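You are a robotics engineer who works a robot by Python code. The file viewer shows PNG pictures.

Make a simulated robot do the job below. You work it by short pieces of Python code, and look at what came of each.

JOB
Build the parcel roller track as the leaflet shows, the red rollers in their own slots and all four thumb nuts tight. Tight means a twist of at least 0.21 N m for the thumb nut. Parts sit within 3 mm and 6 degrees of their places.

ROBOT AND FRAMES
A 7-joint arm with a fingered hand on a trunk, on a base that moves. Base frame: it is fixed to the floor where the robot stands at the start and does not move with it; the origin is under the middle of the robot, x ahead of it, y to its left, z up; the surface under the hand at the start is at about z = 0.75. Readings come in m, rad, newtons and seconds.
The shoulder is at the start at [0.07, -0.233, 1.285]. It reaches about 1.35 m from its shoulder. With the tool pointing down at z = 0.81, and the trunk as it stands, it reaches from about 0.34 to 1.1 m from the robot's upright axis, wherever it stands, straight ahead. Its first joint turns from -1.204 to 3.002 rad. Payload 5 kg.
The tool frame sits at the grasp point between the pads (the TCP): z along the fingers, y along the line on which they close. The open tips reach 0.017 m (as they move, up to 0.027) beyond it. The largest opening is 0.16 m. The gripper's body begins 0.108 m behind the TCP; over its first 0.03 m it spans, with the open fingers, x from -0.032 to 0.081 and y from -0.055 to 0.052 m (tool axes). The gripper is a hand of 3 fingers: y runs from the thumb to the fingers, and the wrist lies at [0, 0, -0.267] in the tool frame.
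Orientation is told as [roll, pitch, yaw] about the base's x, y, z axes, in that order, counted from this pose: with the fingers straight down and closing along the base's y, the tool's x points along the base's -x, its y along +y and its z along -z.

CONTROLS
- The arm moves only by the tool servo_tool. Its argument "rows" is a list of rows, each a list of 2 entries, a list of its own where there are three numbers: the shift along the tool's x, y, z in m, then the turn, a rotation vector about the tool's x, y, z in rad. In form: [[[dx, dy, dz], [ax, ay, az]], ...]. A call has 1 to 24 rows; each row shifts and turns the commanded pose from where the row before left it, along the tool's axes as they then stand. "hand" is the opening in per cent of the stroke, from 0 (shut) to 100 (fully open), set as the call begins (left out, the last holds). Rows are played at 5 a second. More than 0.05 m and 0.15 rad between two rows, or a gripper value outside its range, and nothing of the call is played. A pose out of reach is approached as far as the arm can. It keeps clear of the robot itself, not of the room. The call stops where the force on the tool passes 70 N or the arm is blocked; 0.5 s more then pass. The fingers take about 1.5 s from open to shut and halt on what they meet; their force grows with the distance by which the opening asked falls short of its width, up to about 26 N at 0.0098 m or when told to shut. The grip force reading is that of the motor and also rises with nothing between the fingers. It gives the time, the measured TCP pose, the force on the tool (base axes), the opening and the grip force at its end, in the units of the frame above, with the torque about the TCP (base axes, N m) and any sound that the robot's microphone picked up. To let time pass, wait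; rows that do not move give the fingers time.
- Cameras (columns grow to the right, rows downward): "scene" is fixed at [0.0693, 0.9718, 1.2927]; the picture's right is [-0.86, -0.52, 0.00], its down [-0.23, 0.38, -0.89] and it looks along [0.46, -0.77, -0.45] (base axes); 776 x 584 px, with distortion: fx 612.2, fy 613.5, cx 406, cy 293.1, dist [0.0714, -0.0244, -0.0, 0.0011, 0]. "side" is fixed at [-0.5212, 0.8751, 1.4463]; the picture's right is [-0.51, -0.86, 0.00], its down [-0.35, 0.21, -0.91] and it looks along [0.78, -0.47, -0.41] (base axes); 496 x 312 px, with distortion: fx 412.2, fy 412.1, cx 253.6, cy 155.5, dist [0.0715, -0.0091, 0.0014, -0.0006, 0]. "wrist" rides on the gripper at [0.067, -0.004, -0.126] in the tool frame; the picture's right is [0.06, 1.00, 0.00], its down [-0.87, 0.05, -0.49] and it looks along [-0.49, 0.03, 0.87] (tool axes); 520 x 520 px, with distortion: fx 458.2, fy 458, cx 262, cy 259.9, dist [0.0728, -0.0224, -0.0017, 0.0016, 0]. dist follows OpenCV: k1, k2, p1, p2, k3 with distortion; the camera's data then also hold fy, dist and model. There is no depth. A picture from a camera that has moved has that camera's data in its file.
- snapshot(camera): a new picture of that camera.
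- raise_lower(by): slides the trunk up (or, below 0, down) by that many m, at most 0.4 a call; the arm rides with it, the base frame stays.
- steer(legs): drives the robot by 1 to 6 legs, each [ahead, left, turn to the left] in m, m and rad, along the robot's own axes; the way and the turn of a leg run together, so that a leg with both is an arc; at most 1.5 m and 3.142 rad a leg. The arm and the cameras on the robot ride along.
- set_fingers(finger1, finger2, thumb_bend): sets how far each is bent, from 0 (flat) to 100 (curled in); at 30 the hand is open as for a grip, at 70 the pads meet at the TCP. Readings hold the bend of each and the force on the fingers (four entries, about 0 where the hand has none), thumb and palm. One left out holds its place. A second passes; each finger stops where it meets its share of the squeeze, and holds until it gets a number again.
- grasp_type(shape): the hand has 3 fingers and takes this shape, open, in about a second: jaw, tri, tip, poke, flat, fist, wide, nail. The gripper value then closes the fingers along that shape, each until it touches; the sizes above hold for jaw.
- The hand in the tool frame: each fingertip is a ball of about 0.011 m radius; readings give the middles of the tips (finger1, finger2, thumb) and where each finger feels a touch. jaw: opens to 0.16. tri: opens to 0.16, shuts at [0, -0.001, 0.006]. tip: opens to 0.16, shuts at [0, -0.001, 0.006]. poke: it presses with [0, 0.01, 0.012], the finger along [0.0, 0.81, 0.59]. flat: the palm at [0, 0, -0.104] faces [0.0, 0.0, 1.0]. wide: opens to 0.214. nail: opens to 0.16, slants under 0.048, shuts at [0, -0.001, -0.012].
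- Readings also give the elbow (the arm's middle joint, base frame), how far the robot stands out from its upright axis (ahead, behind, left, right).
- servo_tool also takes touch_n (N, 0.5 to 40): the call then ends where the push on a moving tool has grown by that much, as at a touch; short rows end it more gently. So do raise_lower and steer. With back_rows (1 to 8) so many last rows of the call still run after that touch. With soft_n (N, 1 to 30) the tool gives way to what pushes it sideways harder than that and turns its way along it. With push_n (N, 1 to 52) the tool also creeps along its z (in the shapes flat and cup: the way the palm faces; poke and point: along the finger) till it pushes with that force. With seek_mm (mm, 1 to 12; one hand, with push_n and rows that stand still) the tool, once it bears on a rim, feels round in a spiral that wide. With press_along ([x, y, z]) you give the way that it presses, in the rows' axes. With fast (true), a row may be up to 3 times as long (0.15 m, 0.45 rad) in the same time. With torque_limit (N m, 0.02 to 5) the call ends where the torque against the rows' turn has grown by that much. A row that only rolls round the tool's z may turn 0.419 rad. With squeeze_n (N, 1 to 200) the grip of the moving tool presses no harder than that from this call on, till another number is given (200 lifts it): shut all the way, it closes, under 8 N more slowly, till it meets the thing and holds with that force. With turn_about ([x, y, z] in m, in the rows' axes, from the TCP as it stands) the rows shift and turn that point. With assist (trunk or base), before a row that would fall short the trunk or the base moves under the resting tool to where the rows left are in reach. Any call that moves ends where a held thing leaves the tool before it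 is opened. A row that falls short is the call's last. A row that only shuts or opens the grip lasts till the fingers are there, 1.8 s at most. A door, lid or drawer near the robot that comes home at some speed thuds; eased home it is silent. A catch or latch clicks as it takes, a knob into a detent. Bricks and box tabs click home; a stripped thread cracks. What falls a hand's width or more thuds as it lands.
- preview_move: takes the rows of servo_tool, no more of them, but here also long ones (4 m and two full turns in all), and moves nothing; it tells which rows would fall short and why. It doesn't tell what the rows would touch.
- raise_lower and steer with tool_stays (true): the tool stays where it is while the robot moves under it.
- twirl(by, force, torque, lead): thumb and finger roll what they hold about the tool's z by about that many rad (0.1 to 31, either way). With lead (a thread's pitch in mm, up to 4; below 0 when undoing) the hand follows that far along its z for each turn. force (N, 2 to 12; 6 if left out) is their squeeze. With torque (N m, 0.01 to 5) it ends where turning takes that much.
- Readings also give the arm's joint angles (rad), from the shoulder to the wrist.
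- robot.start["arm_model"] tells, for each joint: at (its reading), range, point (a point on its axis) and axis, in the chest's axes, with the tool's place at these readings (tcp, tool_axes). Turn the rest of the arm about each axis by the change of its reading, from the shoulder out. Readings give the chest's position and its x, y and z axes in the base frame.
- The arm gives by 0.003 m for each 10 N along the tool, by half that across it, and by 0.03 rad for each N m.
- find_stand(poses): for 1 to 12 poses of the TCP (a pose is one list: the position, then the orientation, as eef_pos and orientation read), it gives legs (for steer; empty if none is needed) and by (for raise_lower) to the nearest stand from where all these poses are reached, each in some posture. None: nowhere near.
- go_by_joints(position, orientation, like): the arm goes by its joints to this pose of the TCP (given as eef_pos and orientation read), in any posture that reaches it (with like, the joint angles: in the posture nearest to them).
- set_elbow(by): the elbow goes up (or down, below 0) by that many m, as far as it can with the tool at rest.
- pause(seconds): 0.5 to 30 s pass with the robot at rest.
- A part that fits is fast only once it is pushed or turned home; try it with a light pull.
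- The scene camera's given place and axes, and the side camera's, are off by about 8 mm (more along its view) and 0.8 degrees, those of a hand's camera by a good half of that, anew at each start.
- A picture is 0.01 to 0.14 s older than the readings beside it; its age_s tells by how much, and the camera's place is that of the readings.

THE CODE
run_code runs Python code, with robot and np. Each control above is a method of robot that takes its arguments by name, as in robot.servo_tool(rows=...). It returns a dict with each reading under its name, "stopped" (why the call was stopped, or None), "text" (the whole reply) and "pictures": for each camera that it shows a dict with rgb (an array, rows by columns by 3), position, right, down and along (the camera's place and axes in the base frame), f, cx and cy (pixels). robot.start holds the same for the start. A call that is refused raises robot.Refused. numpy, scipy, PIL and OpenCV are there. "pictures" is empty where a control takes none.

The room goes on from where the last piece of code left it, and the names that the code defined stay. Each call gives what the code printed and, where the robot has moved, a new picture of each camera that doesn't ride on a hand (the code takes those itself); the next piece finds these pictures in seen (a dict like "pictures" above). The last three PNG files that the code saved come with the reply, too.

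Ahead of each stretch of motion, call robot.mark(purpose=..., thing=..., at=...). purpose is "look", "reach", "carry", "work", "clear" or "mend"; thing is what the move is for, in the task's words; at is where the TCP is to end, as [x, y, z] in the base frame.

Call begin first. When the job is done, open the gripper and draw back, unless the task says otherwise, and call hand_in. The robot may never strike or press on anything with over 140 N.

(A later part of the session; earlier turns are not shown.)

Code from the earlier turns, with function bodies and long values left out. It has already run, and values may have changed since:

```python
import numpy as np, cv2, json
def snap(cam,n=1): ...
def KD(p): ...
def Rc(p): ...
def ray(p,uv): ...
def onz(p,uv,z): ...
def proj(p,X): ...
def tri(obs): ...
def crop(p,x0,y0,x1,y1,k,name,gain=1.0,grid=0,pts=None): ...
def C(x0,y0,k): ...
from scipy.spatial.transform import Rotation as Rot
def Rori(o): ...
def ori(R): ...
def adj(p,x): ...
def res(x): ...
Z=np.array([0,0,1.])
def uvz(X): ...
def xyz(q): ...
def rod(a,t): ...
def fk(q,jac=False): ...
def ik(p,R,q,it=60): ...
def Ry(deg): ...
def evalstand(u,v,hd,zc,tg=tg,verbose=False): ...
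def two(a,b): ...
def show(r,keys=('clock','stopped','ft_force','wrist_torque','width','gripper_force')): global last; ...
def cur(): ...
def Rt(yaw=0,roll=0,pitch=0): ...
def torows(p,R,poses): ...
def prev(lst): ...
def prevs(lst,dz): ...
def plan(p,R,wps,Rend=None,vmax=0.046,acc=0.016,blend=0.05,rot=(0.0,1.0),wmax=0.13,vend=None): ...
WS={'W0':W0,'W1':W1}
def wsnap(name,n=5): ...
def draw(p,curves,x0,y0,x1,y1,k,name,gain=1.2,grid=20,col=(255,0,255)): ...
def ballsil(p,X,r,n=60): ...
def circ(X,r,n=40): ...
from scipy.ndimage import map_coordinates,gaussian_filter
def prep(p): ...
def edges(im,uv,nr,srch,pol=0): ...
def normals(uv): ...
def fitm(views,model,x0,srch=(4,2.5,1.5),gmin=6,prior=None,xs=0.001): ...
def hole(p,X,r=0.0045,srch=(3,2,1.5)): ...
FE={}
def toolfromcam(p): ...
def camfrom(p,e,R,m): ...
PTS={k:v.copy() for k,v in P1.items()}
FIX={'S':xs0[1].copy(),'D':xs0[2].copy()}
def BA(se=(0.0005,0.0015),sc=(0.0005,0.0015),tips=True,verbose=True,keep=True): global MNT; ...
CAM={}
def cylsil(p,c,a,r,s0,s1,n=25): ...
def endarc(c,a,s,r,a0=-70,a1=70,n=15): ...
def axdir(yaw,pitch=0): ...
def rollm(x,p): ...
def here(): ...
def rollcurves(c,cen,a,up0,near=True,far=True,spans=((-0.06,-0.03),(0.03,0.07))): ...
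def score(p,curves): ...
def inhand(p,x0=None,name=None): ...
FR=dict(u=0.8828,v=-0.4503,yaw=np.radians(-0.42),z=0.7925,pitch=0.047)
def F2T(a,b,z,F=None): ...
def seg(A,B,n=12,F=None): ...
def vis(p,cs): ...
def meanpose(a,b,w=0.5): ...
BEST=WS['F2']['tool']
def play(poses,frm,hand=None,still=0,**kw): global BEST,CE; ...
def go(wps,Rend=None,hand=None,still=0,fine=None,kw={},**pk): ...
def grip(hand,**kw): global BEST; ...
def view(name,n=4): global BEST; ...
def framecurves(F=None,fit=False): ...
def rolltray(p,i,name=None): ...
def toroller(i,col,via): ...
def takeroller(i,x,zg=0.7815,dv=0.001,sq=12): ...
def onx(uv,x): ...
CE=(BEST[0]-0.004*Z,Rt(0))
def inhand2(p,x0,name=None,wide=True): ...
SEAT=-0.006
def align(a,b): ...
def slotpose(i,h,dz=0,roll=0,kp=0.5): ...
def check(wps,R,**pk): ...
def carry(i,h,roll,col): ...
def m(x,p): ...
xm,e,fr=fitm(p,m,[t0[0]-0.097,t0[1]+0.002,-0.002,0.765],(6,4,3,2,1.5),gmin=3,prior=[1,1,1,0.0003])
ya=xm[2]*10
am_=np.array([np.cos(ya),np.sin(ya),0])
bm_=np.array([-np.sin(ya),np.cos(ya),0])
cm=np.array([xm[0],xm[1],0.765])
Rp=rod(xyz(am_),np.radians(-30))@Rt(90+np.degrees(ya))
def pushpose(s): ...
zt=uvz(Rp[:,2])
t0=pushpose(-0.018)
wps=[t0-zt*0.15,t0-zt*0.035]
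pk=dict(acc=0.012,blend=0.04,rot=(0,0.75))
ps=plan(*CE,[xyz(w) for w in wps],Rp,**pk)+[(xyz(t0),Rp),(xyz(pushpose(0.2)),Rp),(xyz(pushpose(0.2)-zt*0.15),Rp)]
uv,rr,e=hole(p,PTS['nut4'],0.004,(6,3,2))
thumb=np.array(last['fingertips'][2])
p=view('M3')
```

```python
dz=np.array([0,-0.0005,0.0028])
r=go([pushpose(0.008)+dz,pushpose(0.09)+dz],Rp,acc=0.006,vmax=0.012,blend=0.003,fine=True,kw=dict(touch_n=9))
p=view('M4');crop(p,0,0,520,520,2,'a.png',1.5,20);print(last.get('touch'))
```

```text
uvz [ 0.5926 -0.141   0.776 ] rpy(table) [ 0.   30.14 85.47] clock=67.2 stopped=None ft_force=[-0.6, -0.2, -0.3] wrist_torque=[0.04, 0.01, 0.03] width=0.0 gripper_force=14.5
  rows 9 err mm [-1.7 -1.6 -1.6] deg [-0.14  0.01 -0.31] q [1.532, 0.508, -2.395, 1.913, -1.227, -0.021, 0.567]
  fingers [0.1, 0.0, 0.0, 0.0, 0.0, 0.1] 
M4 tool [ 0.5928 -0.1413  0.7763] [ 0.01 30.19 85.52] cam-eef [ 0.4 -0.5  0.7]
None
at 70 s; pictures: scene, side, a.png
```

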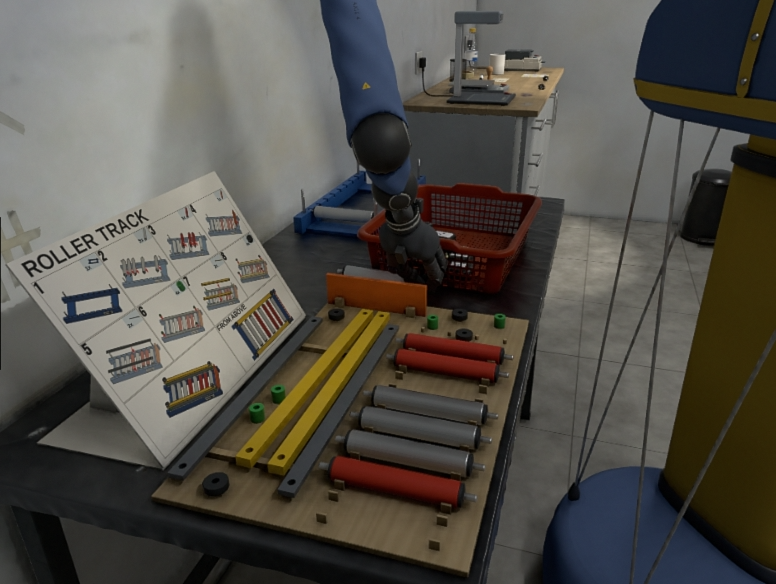

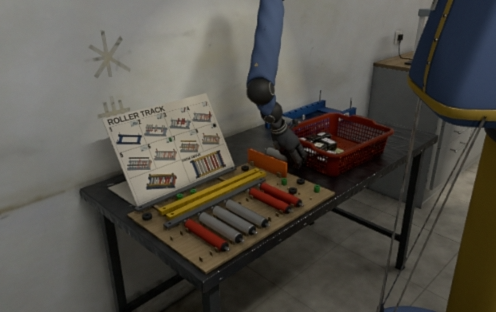

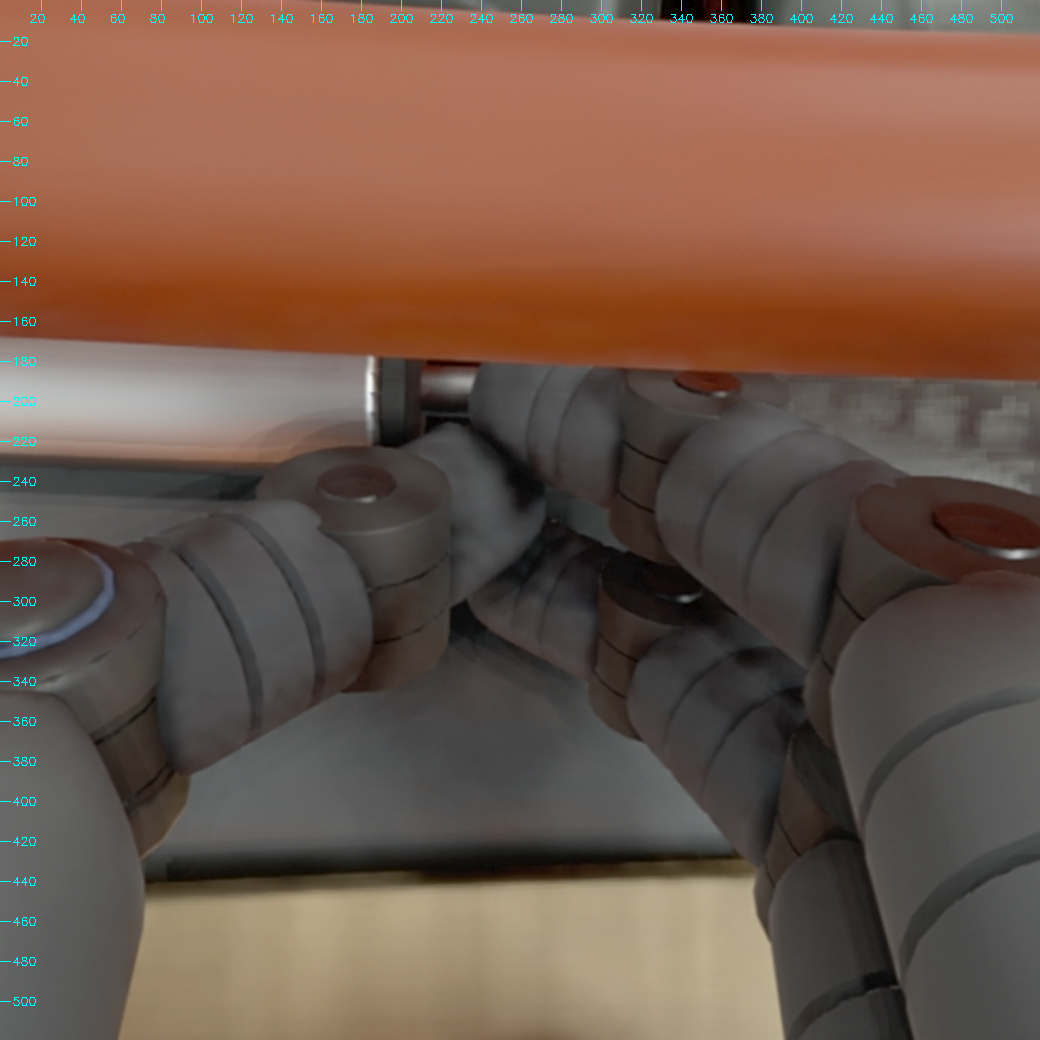

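```python
r=go([pushpose(0.2)+dz+[0,0.001,0]],Rp,acc=0.006,vmax=0.012,fine=True,kw=dict(touch_n=9))
p=view('M5');crop(p,0,0,520,520,2,'a.png',1.5,20);print(last.get('touch'))
S3=snap('scene',6);crop(S3,270,210,430,320,7,'b.png',1.7,10)
```

```text
uvz [ 0.7063 -0.1487  0.7779] rpy(table) [ 0.   30.14 85.47] clock=76.7 stopped=None ft_force=[-1.1, 1.7, 1.5] wrist_torque=[0.02, 0.02, -0.03] width=0.0 gripper_force=16.2
  rows 12 err mm [ 2.2 -2.2  0.3] deg [-0.14  0.01 -0.31] q [1.595, 0.567, -2.44, 1.752, -1.22, 0.051, 0.339]
  fingers [0.0, 0.0, 0.0, 0.0, 0.0, 0.0] 
M5 tool [ 0.7059 -0.1477  0.778 ] [-0.07 30.18 85.49] cam-eef [-0.8  2.1  0.1]
None
at 83 s; pictures: scene, side, a.png, b.png
```

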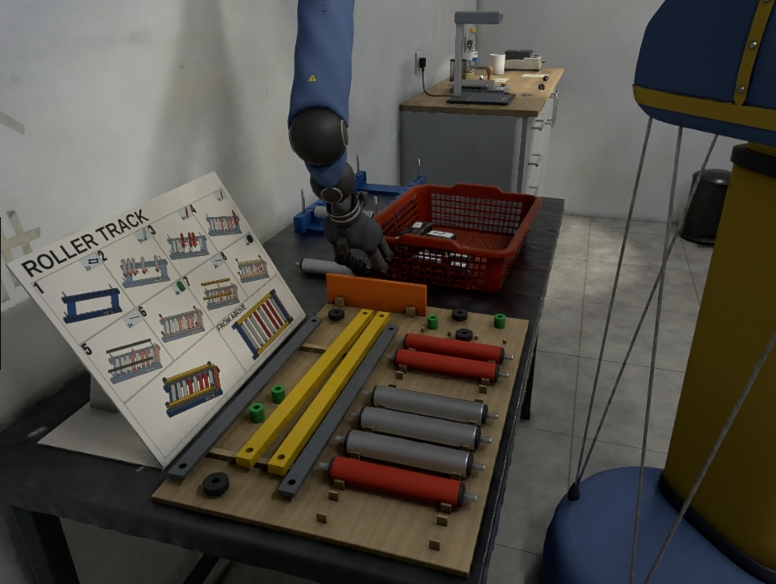

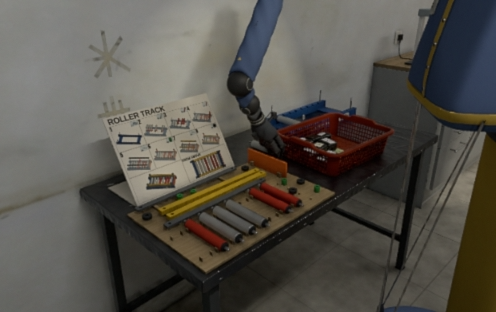

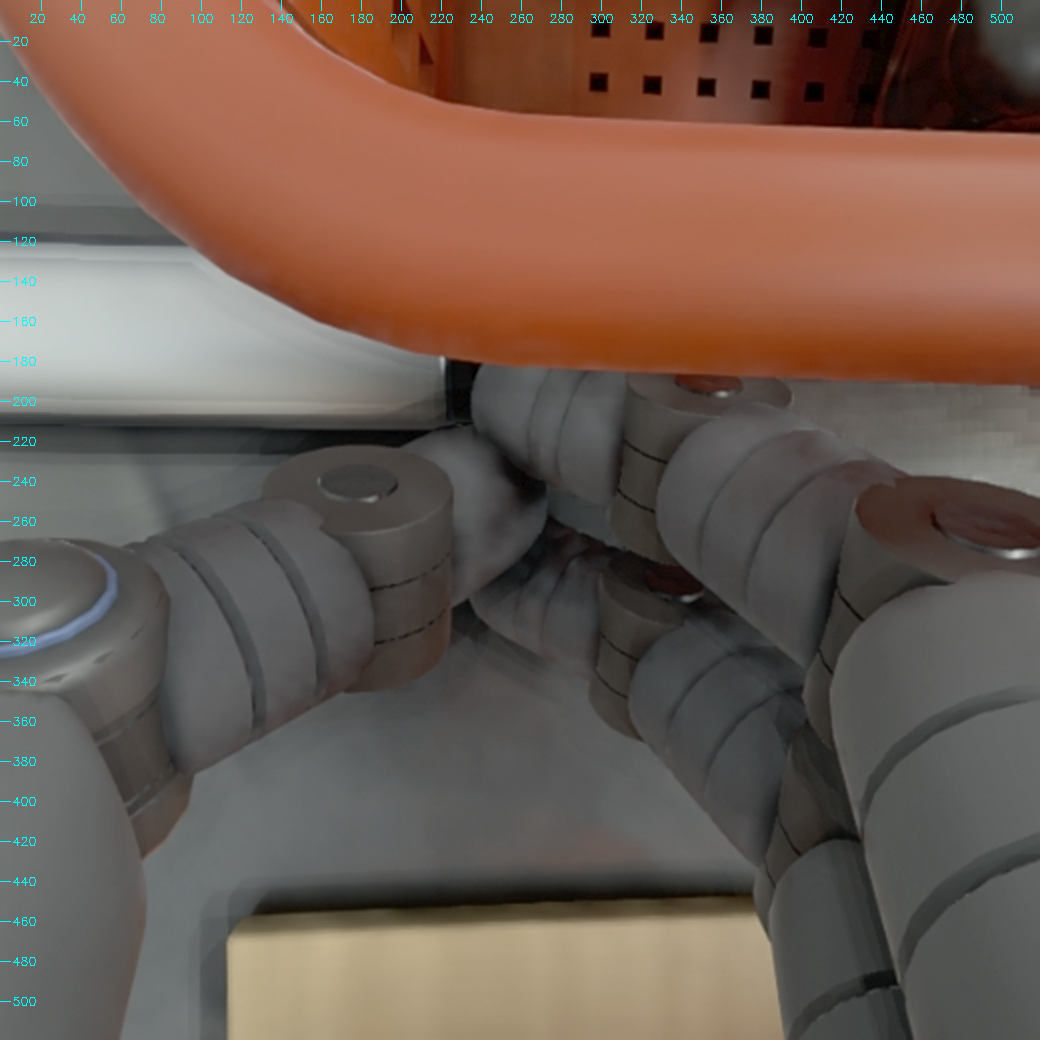

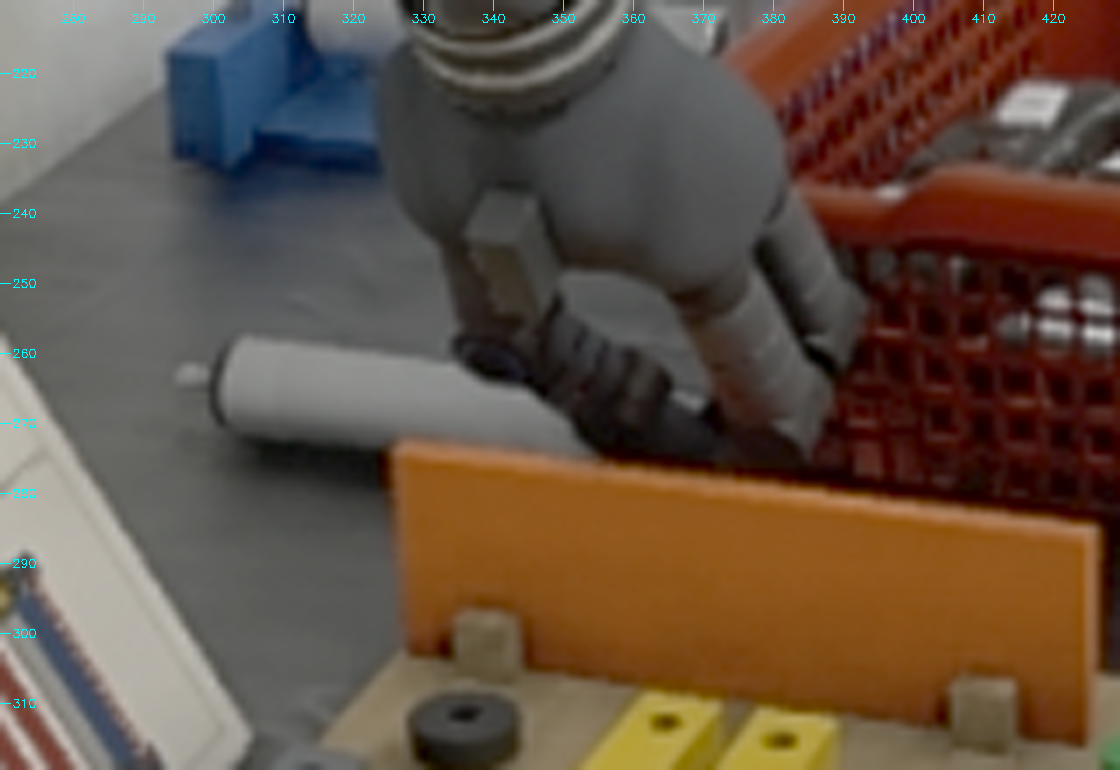

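```python
print('near tube end',uvz(onz(p,(222,180),0.780)),'left outline',uvz(onz(p,(5,212),0.767)),uvz(onz(p,(200,214),0.767)),'right outline',uvz(onz(p,(5,121),0.767)))
ft=uvz(onz(adj(S3,FIX['S']),(295.3,263),0.767));print('far tip',ft)
robot.mark(purpose='mend',thing='grey roller',at=list(xyz((0.79,-0.168,0.772))))
b=uvz(BEST[0])
wps=[b+[-0.012,0.002,0.003],b+[-0.012,0,0]-zt*0.145,(0.775,-0.155,0.93),(0.79,-0.168,0.86)]
pk=dict(acc=0.012,blend=[0.006,0.04,0.04],rot=(0.36,0.9))
ps=plan(*CE,[xyz(w) for w in wps],Rt(-2),**pk)
for p_,R_ in ps:print(uvz(p_).round(3),'cam',uvz(p_+R_@[0.07,0,-0.126]).round(3),'wrist',uvz(p_+R_@[0.0,0,-0.267]).round(3))
print(robot.preview_move(rows=torows(*CE,ps))['text'])
```

```text
near tube end [ 0.7137 -0.1699  0.78  ] left outline [ 0.7823 -0.1633  0.767 ] [ 0.7217 -0.1615  0.767 ] right outline [ 0.7814 -0.1917  0.767 ]
far tip [ 0.8855 -0.1775  0.767 ]
[ 0.703 -0.146  0.778] cam [ 0.703 -0.144  0.923] wrist [ 0.713 -0.013  1.01 ]
[ 0.698 -0.146  0.78 ] cam [ 0.698 -0.144  0.924] wrist [ 0.708 -0.013  1.012]
[ 0.694 -0.142  0.787] cam [ 0.694 -0.14   0.931] wrist [ 0.704 -0.009  1.019]
[ 0.695 -0.136  0.798] cam [ 0.695 -0.134  0.942] wrist [ 0.705 -0.003  1.03 ]
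[ 0.695 -0.129  0.809] cam [ 0.695 -0.127  0.954] wrist [0.705 0.004 1.041]
[ 0.696 -0.123  0.821] cam [ 0.696 -0.121  0.965] wrist [0.706 0.01  1.052]
[ 0.696 -0.116  0.832] cam [ 0.696 -0.114  0.976] wrist [0.706 0.016 1.063]
[ 0.697 -0.11   0.843] cam [ 0.697 -0.108  0.987] wrist [0.707 0.023 1.075]
[ 0.697 -0.103  0.855] cam [ 0.697 -0.101  0.999] wrist [0.707 0.029 1.086]
[ 0.698 -0.097  0.866] cam [ 0.698 -0.095  1.01 ] wrist [0.708 0.036 1.097]
[ 0.699 -0.091  0.877] cam [ 0.695 -0.092  1.022] wrist [0.715 0.035 1.113]
[ 0.702 -0.087  0.89 ] cam [ 0.692 -0.092  1.033] wrist [0.724 0.029 1.129]
[ 0.708 -0.088  0.901] cam [ 0.693 -0.096  1.044] wrist [0.735 0.017 1.144]
[ 0.717 -0.094  0.908] cam [ 0.696 -0.105  1.051] wrist [0.747 0.    1.156]
[ 0.725 -0.103  0.913] cam [ 0.699 -0.115  1.054] wrist [ 0.758 -0.02   1.164]
[ 0.734 -0.112  0.916] cam [ 0.701 -0.124  1.056] wrist [ 0.768 -0.04   1.171]
[ 0.743 -0.121  0.919] cam [ 0.704 -0.134  1.057] wrist [ 0.775 -0.061  1.177]
[ 0.752 -0.131  0.922] cam [ 0.706 -0.142  1.058] wrist [ 0.782 -0.082  1.182]
[ 0.761 -0.14   0.922] cam [ 0.71  -0.15   1.057] wrist [ 0.787 -0.103  1.185]
[ 0.769 -0.149  0.919] cam [ 0.713 -0.156  1.051] wrist [ 0.791 -0.122  1.184]
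[ 0.777 -0.156  0.91 ] cam [ 0.715 -0.16   1.041] wrist [ 0.791 -0.14   1.177]
[ 0.781 -0.16   0.899] cam [ 0.715 -0.161  1.027] wrist [ 0.788 -0.154  1.166]
[ 0.784 -0.163  0.887] cam [ 0.714 -0.161  1.013] wrist [ 0.784 -0.163  1.154]
[ 0.787 -0.165  0.875] cam [ 0.717 -0.163  1.001] wrist [ 0.787 -0.165  1.142]
[ 0.789 -0.167  0.867] cam [ 0.719 -0.164  0.993] wrist [ 0.789 -0.167  1.134]
[ 0.79  -0.168  0.862] cam [ 0.72  -0.165  0.988] wrist [ 0.79  -0.168  1.129]
[ 0.79  -0.168  0.86 ] cam [ 0.72  -0.166  0.986] wrist [ 0.79  -0.168  1.127]
Traceback (most recent call last):
  File "code51", line 10, in <module>
    print(robot.preview_move(rows=torows(*CE,ps))['text'])
          ~~~~~~~~~~~~~~~~~~^^^^^^^^^^^^^^^^^^^^^
Refused: the rows must be a list of 1 to 24 entries
at 83 s; pictures: none, as the robot has not moved
```

```python
def plan(p,R,wps,Rend=None,vmax=0.046,acc=0.016,blend=0.05,rot=(0.0,1.0),wmax=0.135):
    pts=[np.array(p,float)]+[np.array(w,float) for w in wps];dense=[pts[0]]
    for i in range(1,len(pts)):
        if i<len(pts)-1:
            a,b,c=pts[i-1],pts[i],pts[i+1];la,lc=np.linalg.norm(b-a),np.linalg.norm(c-b)
            bl=blend[i-1] if hasattr(blend,'__len__') else blend
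            ra=min(bl,la*(0.5 if i>1 else 0.9));rc=min(bl,lc*(0.5 if i<len(pts)-2 else 0.9))
            s=b+(a-b)/max(la,1e-9)*ra;e=b+(c-b)/max(lc,1e-9)*rc
            dense+=list(np.linspace(dense[-1],s,40)[1:])
            dense+=[(1-t)**2*s+2*t*(1-t)*b+t*t*e for t in np.linspace(0,1,40)[1:]]
        else: dense+=list(np.linspace(dense[-1],pts[i],40)[1:])
    dense=np.array(dense);ds=np.linalg.norm(np.diff(dense,axis=0),axis=1)+1e-9;S=np.r_[0,np.cumsum(ds)]
    Rend=R if Rend is None else Rend
    w=Rot.from_matrix(R.T@Rend).as_rotvec();ang=np.linalg.norm(w)
    g=np.clip((S/S[-1]-rot[0])/(rot[1]-rot[0]),0,1);g=0.5*g+0.5*(3*g*g-2*g**3)
    Lc=np.r_[0,np.cumsum(np.maximum(ds,np.diff(g)*ang/wmax*vmax))];L=Lc[-1]
    for n in range(1,400):
        k=np.arange(n);st=np.minimum(np.minimum(acc*(k+0.7),(acc*(n-k-0.45))),vmax)
        if st.sum()>=L: break
    f=np.cumsum(st)/st.sum()*L
    return [(np.array([np.interp(fi,Lc,dense[:,j]) for j in range(3)]),R@Rot.from_rotvec(w*np.interp(fi,Lc,g)).as_matrix()) for fi in f]
wps=[b+[-0.012,0.002,0.003],b+[-0.012,0,0]-zt*0.145,(0.775,-0.16,0.93),(0.791,-0.176,0.86)]
pk=dict(acc=0.014,blend=[0.006,0.04,0.04],rot=(0.36,0.9))
if check(wps,Rt(-1),**pk):
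    r=go(wps,Rt(-1),**pk)
    r=grip(32)
    p=view('M6')
    def m(x,p): return rollcurves(p,xyz([x[0],x[1],x[3]]),axdir(x[2]*10),Z,near=False,spans=((-0.05,0.07),))
    x0=np.array([0.791,-0.177,-0.002,0.767])
    cand=sorted([(-score(p,m(x0+[a,b_,c,0],p)),a,b_,c) for a in np.arange(-6,6.1,2)*1e-3 for b_ in np.arange(-12,12.1,1)*1e-3 for c in (-.004,-.002,0,.002,.004)])[0]
    xm,e,fr=fitm(p,m,x0+[*cand[1:],0],(4,3,2,1.5),gmin=3,prior=[1,1,1,0.0003]);print(xm,np.degrees(xm[2]*10),e,fr)
    draw(p,[proj(p,c) for c in m(xm,p)],0,0,520,520,2,'a.png',1.3)
```

```text
preview: every row is in reach
uvz [ 0.7903 -0.1773  0.8604] rpy(table) [-0.06  0.   -1.22] clock=89.9 stopped=None ft_force=[0.2, -0.3, 0.1] wrist_torque=[0.01, 0.01, 0.02] width=0.0 gripper_force=17.0
  rows 18 err mm [-0.7 -1.3  0.4] deg [-0.06  0.   -0.22] q [1.611, 1.131, -2.124, 1.927, -1.079, -0.164, 1.461]
  fingers [0.0, 0.0, 0.0, 0.0, 0.0, 0.1] 
uvz [ 0.7904 -0.1773  0.8604] rpy(table) [-0.06  0.   -1.22] clock=91.4 stopped=None ft_force=[0.0, -0.1, 0.3] wrist_torque=[0.03, 0.01, 0.01] width=0.0504 gripper_force=0.1
  fingers [0.1, 0.0, 0.1, 0.0, 0.0, 0.0] 
  tips [[0.0148, 0.0358, 0.0063], [-0.0149, 0.036, 0.0071], [-0.0004, -0.038, 0.0053]]
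M6 tool [ 0.7901 -0.1765  0.8614] [-0.07 -0.1  -1.18] cam-eef [-0.6  1.7  1.9]
[ 0.7879 -0.18   -0.0028  0.7669] -1.6072250932169652 0.18948666847419587 0.9705882352941176
at 91 s; pictures: scene, side, a.png
```

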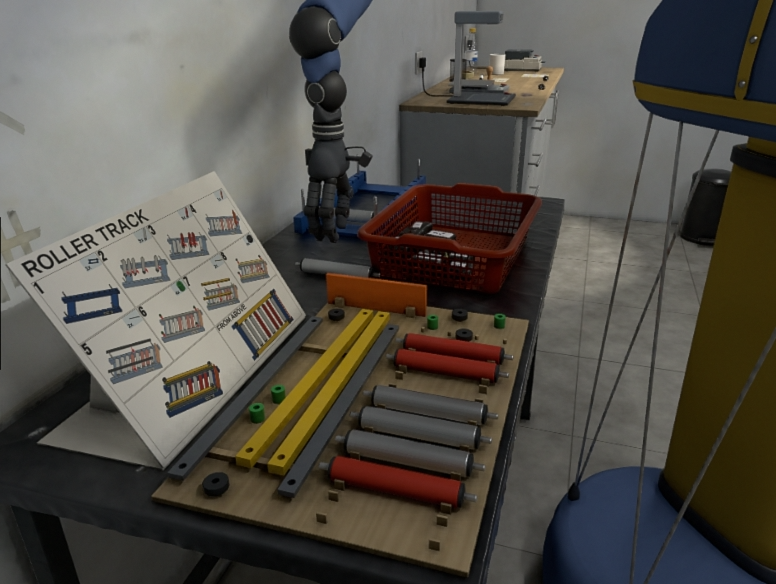

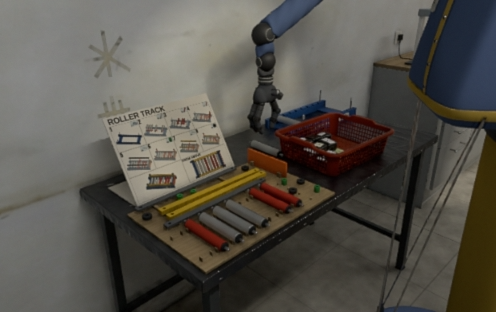

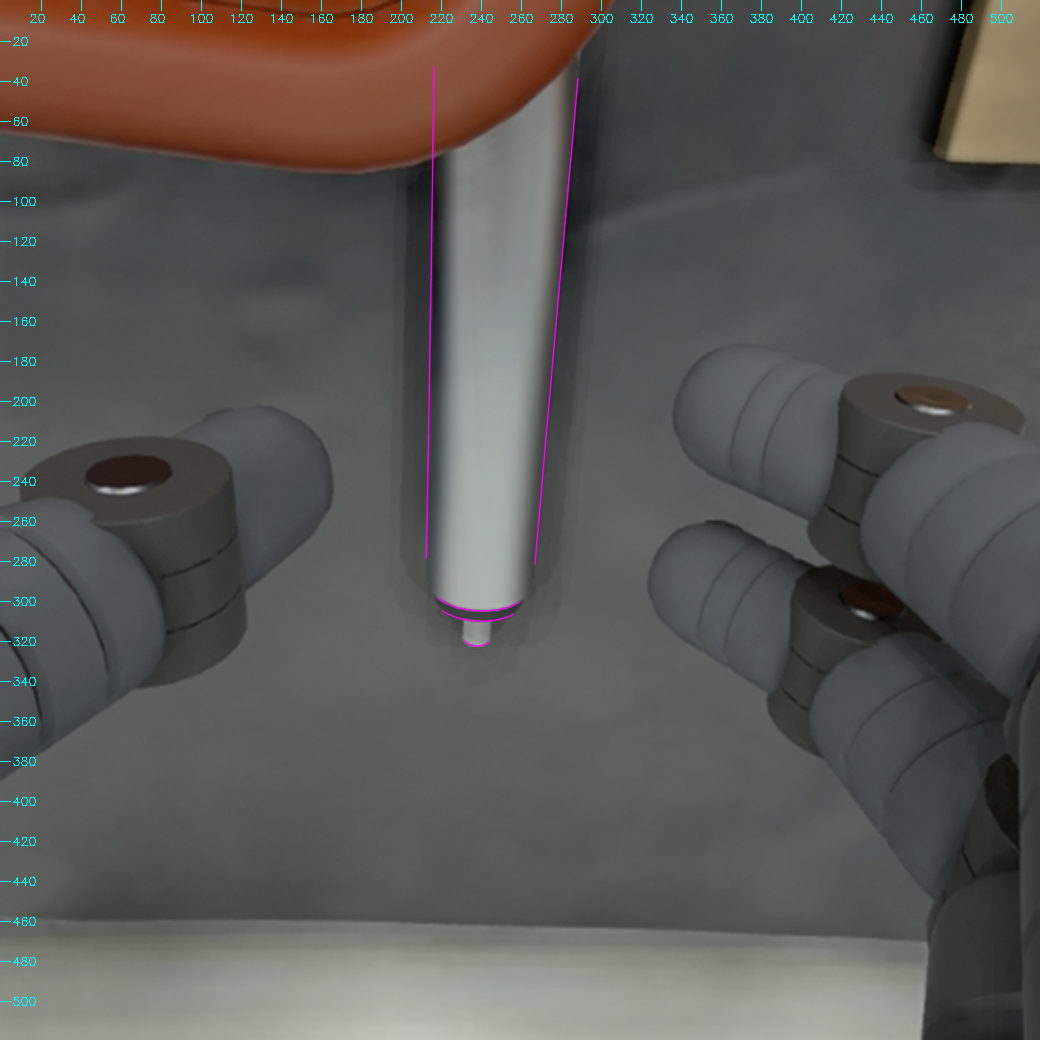

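```python
Rg=Rt(np.degrees(xm[2]*10))
r=go([(xm[0],xm[1]+0.001,0.80),(xm[0],xm[1]+0.001,0.7735)],Rg,acc=0.01,fine=True,blend=0.01,rot=(0,0.6))
r=grip(0,squeeze_n=15)
p=view('M7');e,R=BEST;h=np.r_[R.T@(xyz((xm[0],xm[1],0.767))-e),0,0];print(h[:3])
h=inhand2(WS['M7'],h,'a.png');h_=inhand(WS['M7'],h);print(last['touch'])
```

```text
uvz [ 0.7882 -0.1797  0.7722] rpy(table) [-0.11  0.11 -1.79] clock=93.1 stopped=None ft_force=[-0.3, 0.5, -0.1] wrist_torque=[-0.01, 0.01, 0.02] width=0.0503 gripper_force=0.0
  rows 6 err mm [ 0.2 -0.6 -1.3] deg [-0.11  0.12 -0.19] q [1.471, 1.068, -2.154, 1.819, -0.929, -0.206, 1.415]
  fingers [0.0, 0.0, 0.1, 0.0, 0.0, 0.0] 
uvz [ 0.7883 -0.1795  0.7722] rpy(table) [-0.11  0.11 -1.79] clock=94.7 stopped=None ft_force=[0.6, 1.5, 0.0] wrist_torque=[0.0, 0.03, 0.0] width=0.0244 gripper_force=14.9
  fingers [7.5, 6.0, 0.0, 0.1, 12.5, 0.0] 
  tips [[0.0149, 0.0218, 0.0067], [-0.0154, 0.0233, 0.0064], [-0.0006, -0.0229, 0.0055]]
M7 tool [ 0.7884 -0.1793  0.7725] [-0.14  0.1  -1.77] cam-eef [0.2 0.3 0.7]
[ 0.0005 -0.0007  0.0055]
in hand: centre mm [ 0.45 -0.45  8.48] yaw/pitch deg [-0.07 -1.38] far tip z 6.15 fit 0.34 0.7
in hand: centre mm [-1.7 -0.5  9.3] yaw/pitch deg [-0.03 -0.84] fit 0.16 0.7
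[[0.0152, 0.0138, 0.0071], [-0.0147, 0.0138, 0.0059], [0.0001, -0.0151, 0.0053]]
at 95 s; pictures: scene, side, a.png
```

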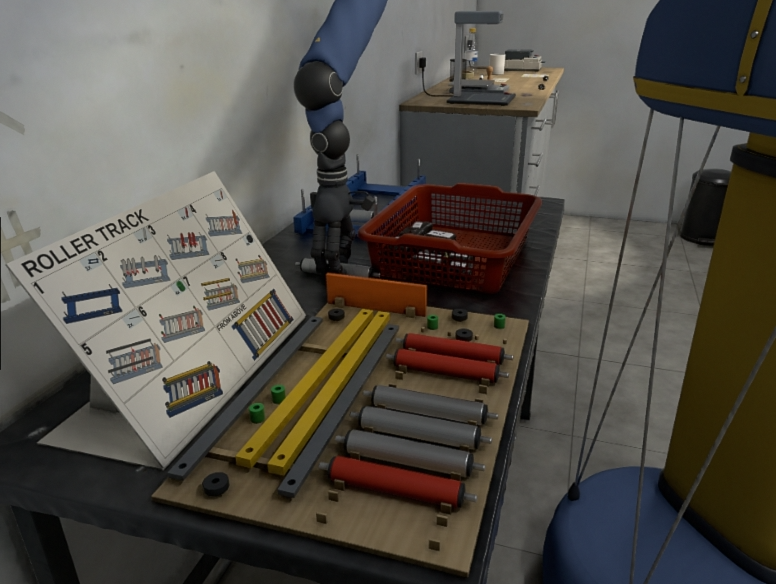

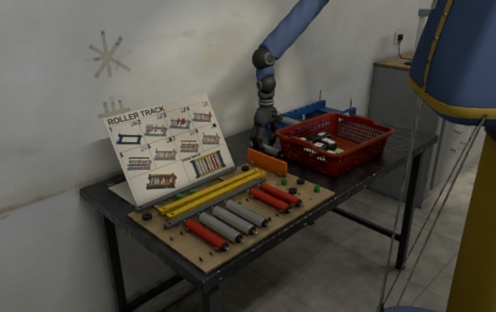

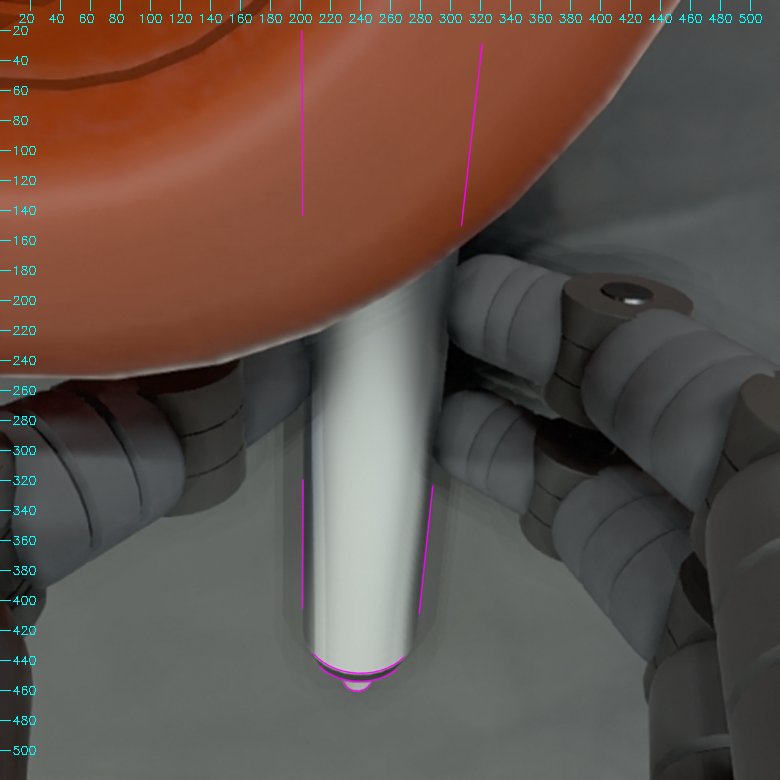

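```python
h=np.array([0.0005,-0.0005,0.0061,0,0])
def carry(i,h,roll,col,first=None,rot=(0.35,0.93),bl0=None):
    t,R=slotpose(i,h,0.02,roll);b=uvz(BEST[0]);robot.mark(purpose='carry',thing=col+' roller',at=list(xyz(t-[0,0,0.02])))
    wps=(first or [(b[0]+0.004,b[1]-0.004,0.915)]+([(0.62,0.0,0.917)] if b[1]>0.25 else []))+[(t[0],t[1],0.91),t]
    pk=dict(acc=0.012,vmax=0.048,blend=(bl0 or [0.07]+[0.2]*(len(wps)-3))+[0.045],rot=rot)
    if not check(wps,R,**pk): return h
    r=go(wps,R,**pk)
    if r['stopped']: return h
    return above(i,h,'a')
def above(i,h,s):
    p=view(f'S{i}{s}');h=inhand2(WS[f'S{i}{s}'],h);draw(p,vis(p,framecurves()),0,0,520,520,2,'a.png',1.4)
    e,R=BEST;c=uvz(e+R@h[:3]);a=uvz(R@np.array([-1,h[3]*10,h[4]*10]));s0=F2T(0,-(i-1)*FR['pitch'],SEAT);a0=uvz(axdir(FR['yaw']))
    print('minus seat: centre',np.round(1000*(c-s0),1),'far end',np.round(1000*(c+a*0.097-s0-a0*0.097),1),'near end',np.round(1000*(c-a*0.097-s0+a0*0.097),1));return h
h=carry(2,h,30,'grey',first=[(0.795,-0.179,0.79),(0.862,-0.182,0.80),(0.875,-0.22,0.915)],bl0=[0.012,0.02,0.06],rot=(0.45,0.9))
```

```text
preview: every row is in reach
uvz [ 0.8819 -0.5     0.8169] rpy(table) [30.02  0.   -0.25] clock=98.4 stopped=None ft_force=[0.6, 0.5, -2.2] wrist_torque=[-0.04, 0.01, 0.0] width=0.0242 gripper_force=14.6
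  rows 16 err mm [ 0.6 -0.6  2.9] deg [ 0.02 -0.    0.23] q [1.639, 1.667, -2.347, 1.541, -0.555, 0.438, 0.644]
  fingers [6.4, 5.5, 0.0, 0.0, 12.4, 0.0] 
S2a tool [ 0.8818 -0.5005  0.8168] [30.02  0.02 -0.23] cam-eef [-0.2 -0.9 -0.3]
in hand: centre mm [ 0.5  -0.97  9.82] yaw/pitch deg [ 0.27 -1.06] far tip z 8.03 fit 0.22 1.0
minus seat: centre [ 0.5  0.4 19.3] far end [ 0.5  0.3 21. ] near end [ 0.5  0.5 17.5]
at 98 s; pictures: scene, side, a.png
```

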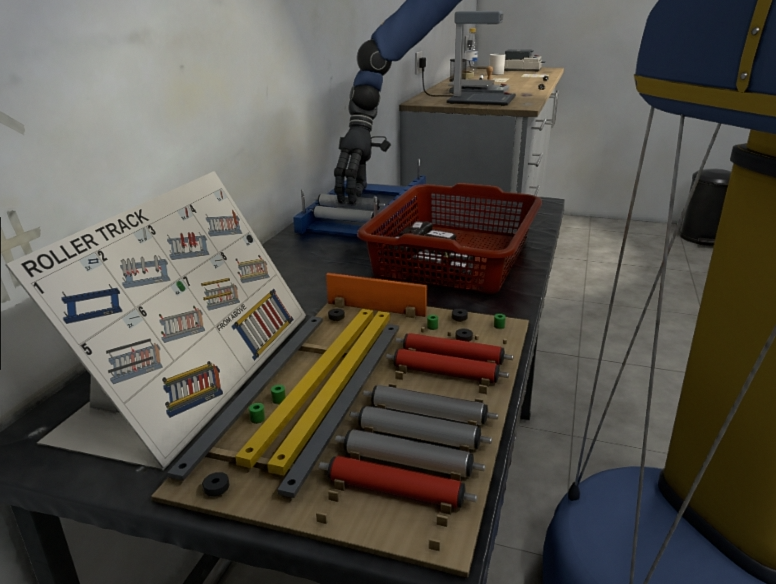

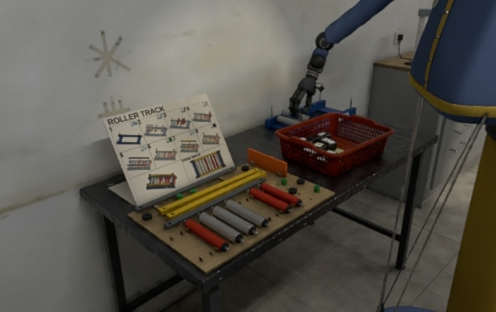

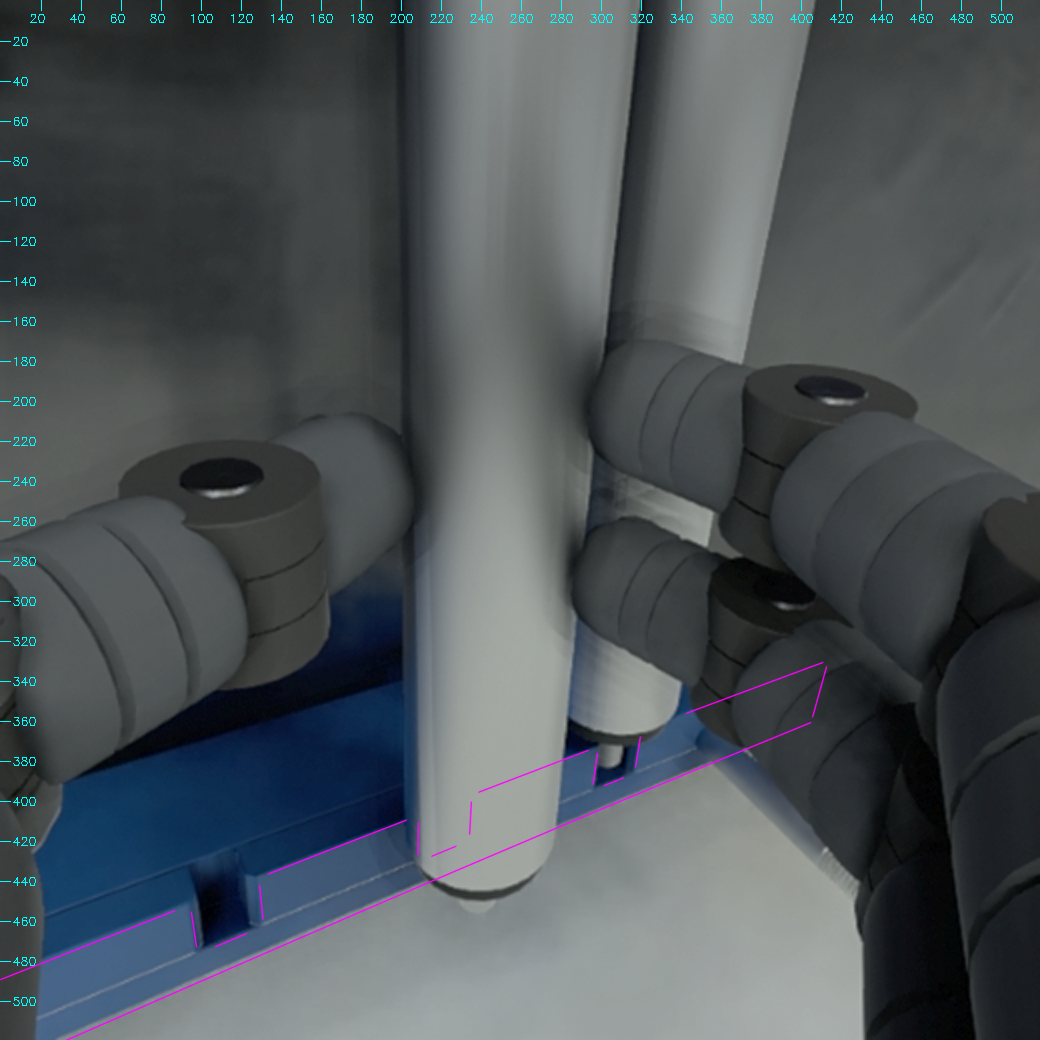

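```python
def bluemask(p):
    im=gaussian_filter(p['rgb'].astype(float),(1,1,0));return (im[...,2]>im[...,0]*1.45+4)&(im[...,2]>25)
def framefit(p,free=(0,1),name=None):
    bm=bluemask(p);cs0=framecurves();keep=[]
    def ok(c):
        cc=(c-p['position'])@Rc(p).T;m=(cc[:,2]>0.02)&(np.abs(cc[:,0])<0.6*cc[:,2])&(np.abs(cc[:,1])<0.6*cc[:,2])
        if m.sum()<3:return m&False
        uv=proj(p,c[m]);nr=normals(uv);g=np.zeros(len(uv),bool)
        for s in(-4,4):
            q=(uv+s*nr).round().astype(int);ins=(q>=2).all(1)&(q<518).all(1);g|=ins&bm[np.clip(q[:,1],0,519),np.clip(q[:,0],0,519)]
        m[np.where(m)[0]]=g;return m
    for j,c in enumerate(cs0):
        m=ok(c)
        if m.sum()>=3:keep.append((j,m))
    def mod(x,p):
        F=dict(FR);d=np.zeros(3);d[list(free)]=x;F['u']+=d[0];F['v']+=d[1];F['yaw']+=d[2]*10;cs=framecurves(F);return [cs[j][m] for j,m in keep]
    x0=np.zeros(len(free))
    if free[:2]==(0,1):
        _,a,b=min((-score(p,mod(np.r_[a,b,x0[2:]],p)),a,b) for a in np.arange(-3,3.1,1)*1e-3 for b in np.arange(-3,3.1,0.75)*1e-3);x0[:2]=a,b
    x,e,fr=fitm(p,mod,x0,(2.5,1.5),gmin=2.5)
    print('frame offset in this view mm',np.round(x*1000,2),'fit',round(e,2),round(fr,2),'n',sum(m.sum() for j,m in keep))
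    if name: draw(p,[[q] for c in mod(x,p) for q in proj(p,c)],0,0,520,520,2,name,1.4)
    return x
for vn in ('F1','F2','F7','F8'):framefit(CAM[vn])
d=framefit(CAM['S2a'],name='a.png');print(last['fingertips'],last['touch'])
```

```text
frame offset in this view mm [ 0.85 -0.28] fit 0.32 0.99 n 159
frame offset in this view mm [ 0.75 -0.87] fit 0.26 0.97 n 91
frame offset in this view mm [ 0.55 -0.42] fit 0.3 0.98 n 113
frame offset in this view mm [-0.94 -1.09] fit 0.28 0.99 n 290
frame offset in this view mm [-0.98 -0.24] fit 0.32 1.0 n 86
[[0.0153, 0.0218, 0.0057], [-0.0149, 0.021, 0.0056], [-0.0006, -0.0229, 0.0055]] [[0.0147, 0.0132, 0.007], [-0.0143, 0.0144, 0.0071], [-0.0002, -0.0165, 0.0071]]
at 98 s; pictures: a.png
```

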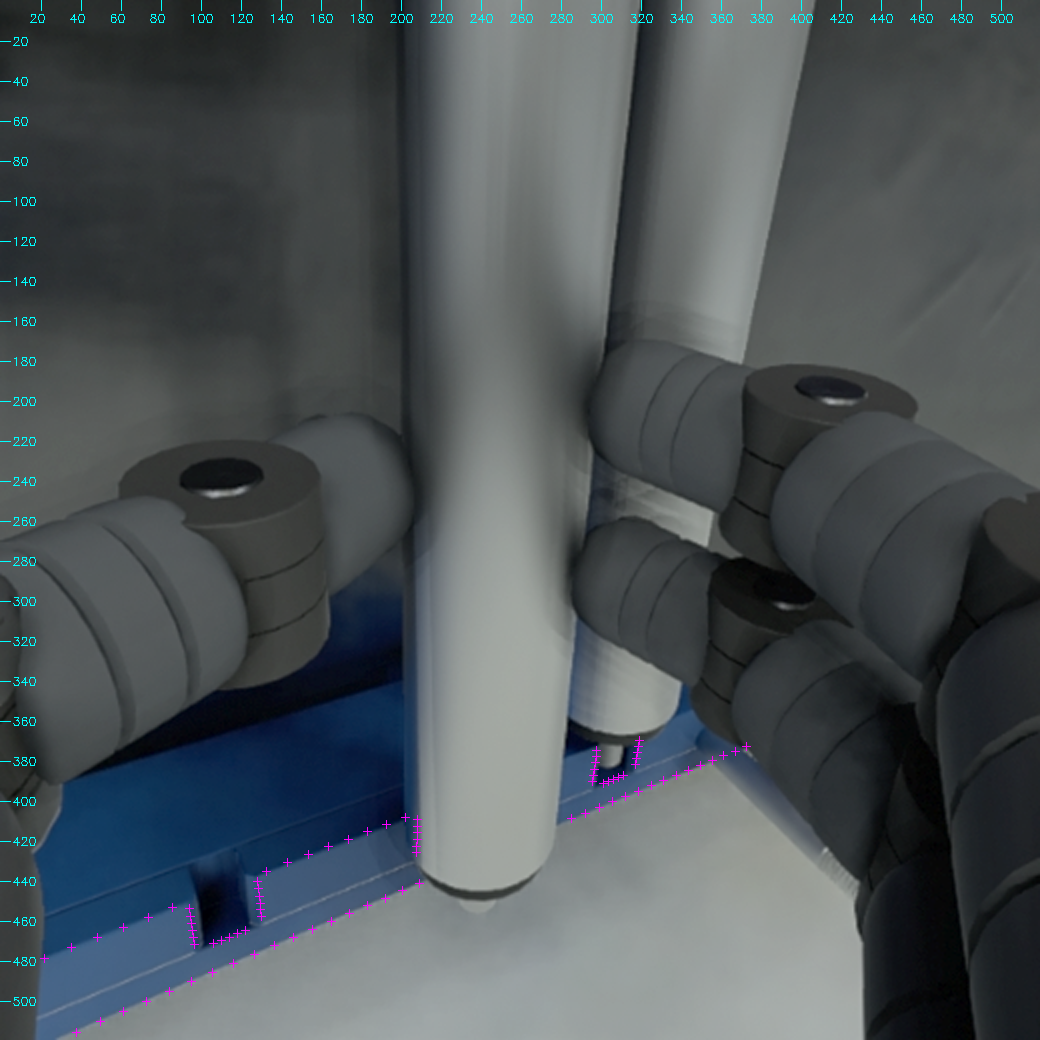

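```python
FR['v']-=0.0005;d[1]+=0.0005
def lower(i,h,roll,d=(0,0),dz=-0.002,tn=7):
    t,R=slotpose(i,h,dz,roll);t=t+[0.6*d[0],d[1],0];b=uvz(BEST[0])
    r=go([np.r_[t[:2],b[2]-0.005],t],R,acc=0.006,blend=0.002,rot=(0,0.3),fine=True,kw=dict(touch_n=tn))
    print(last.get('touch'));return above(i,h,'b')
h=lower(2,h,30,d)
```

```text
uvz [ 0.8806 -0.501   0.7985] rpy(table) [29.85  0.74 -0.71] clock=100.0 stopped=stopped in row 4: the force on the tool changed by as much as was asked; the commanded pose now lies on the row's line, as far along as the tool got ft_force=[-0.8, -1.9, -1.2] wrist_torque=[-0.07, 0.08, -0.04] width=0.0243 gripper_force=14.4
  rows 4 err mm [-0.2  0.1  3. ] deg [-0.15  0.15 -0.25] q [1.609, 1.635, -2.379, 1.524, -0.492, 0.45, 0.681]
  fingers [7.1, 5.6, 0.1, 0.0, 14.5, 0.0] 
[[0.0155, 0.0126, 0.0064], [-0.0147, 0.0127, 0.0067], [-0.0008, -0.0161, 0.0064]]
S2b tool [ 0.8802 -0.5007  0.7985] [29.82  0.66 -0.62] cam-eef [-0.8  0.6 -0.1]
in hand: centre mm [ 0.5  -1.16  9.82] yaw/pitch deg [ 0.36 -1.81] far tip z 6.76 fit 0.16 1.0
minus seat: centre [-1.2  0.5  0.9] far end [-1.2 -0.8  2.7] near end [-1.2  1.7 -1. ]
at 100 s; pictures: scene, side, a.png
```

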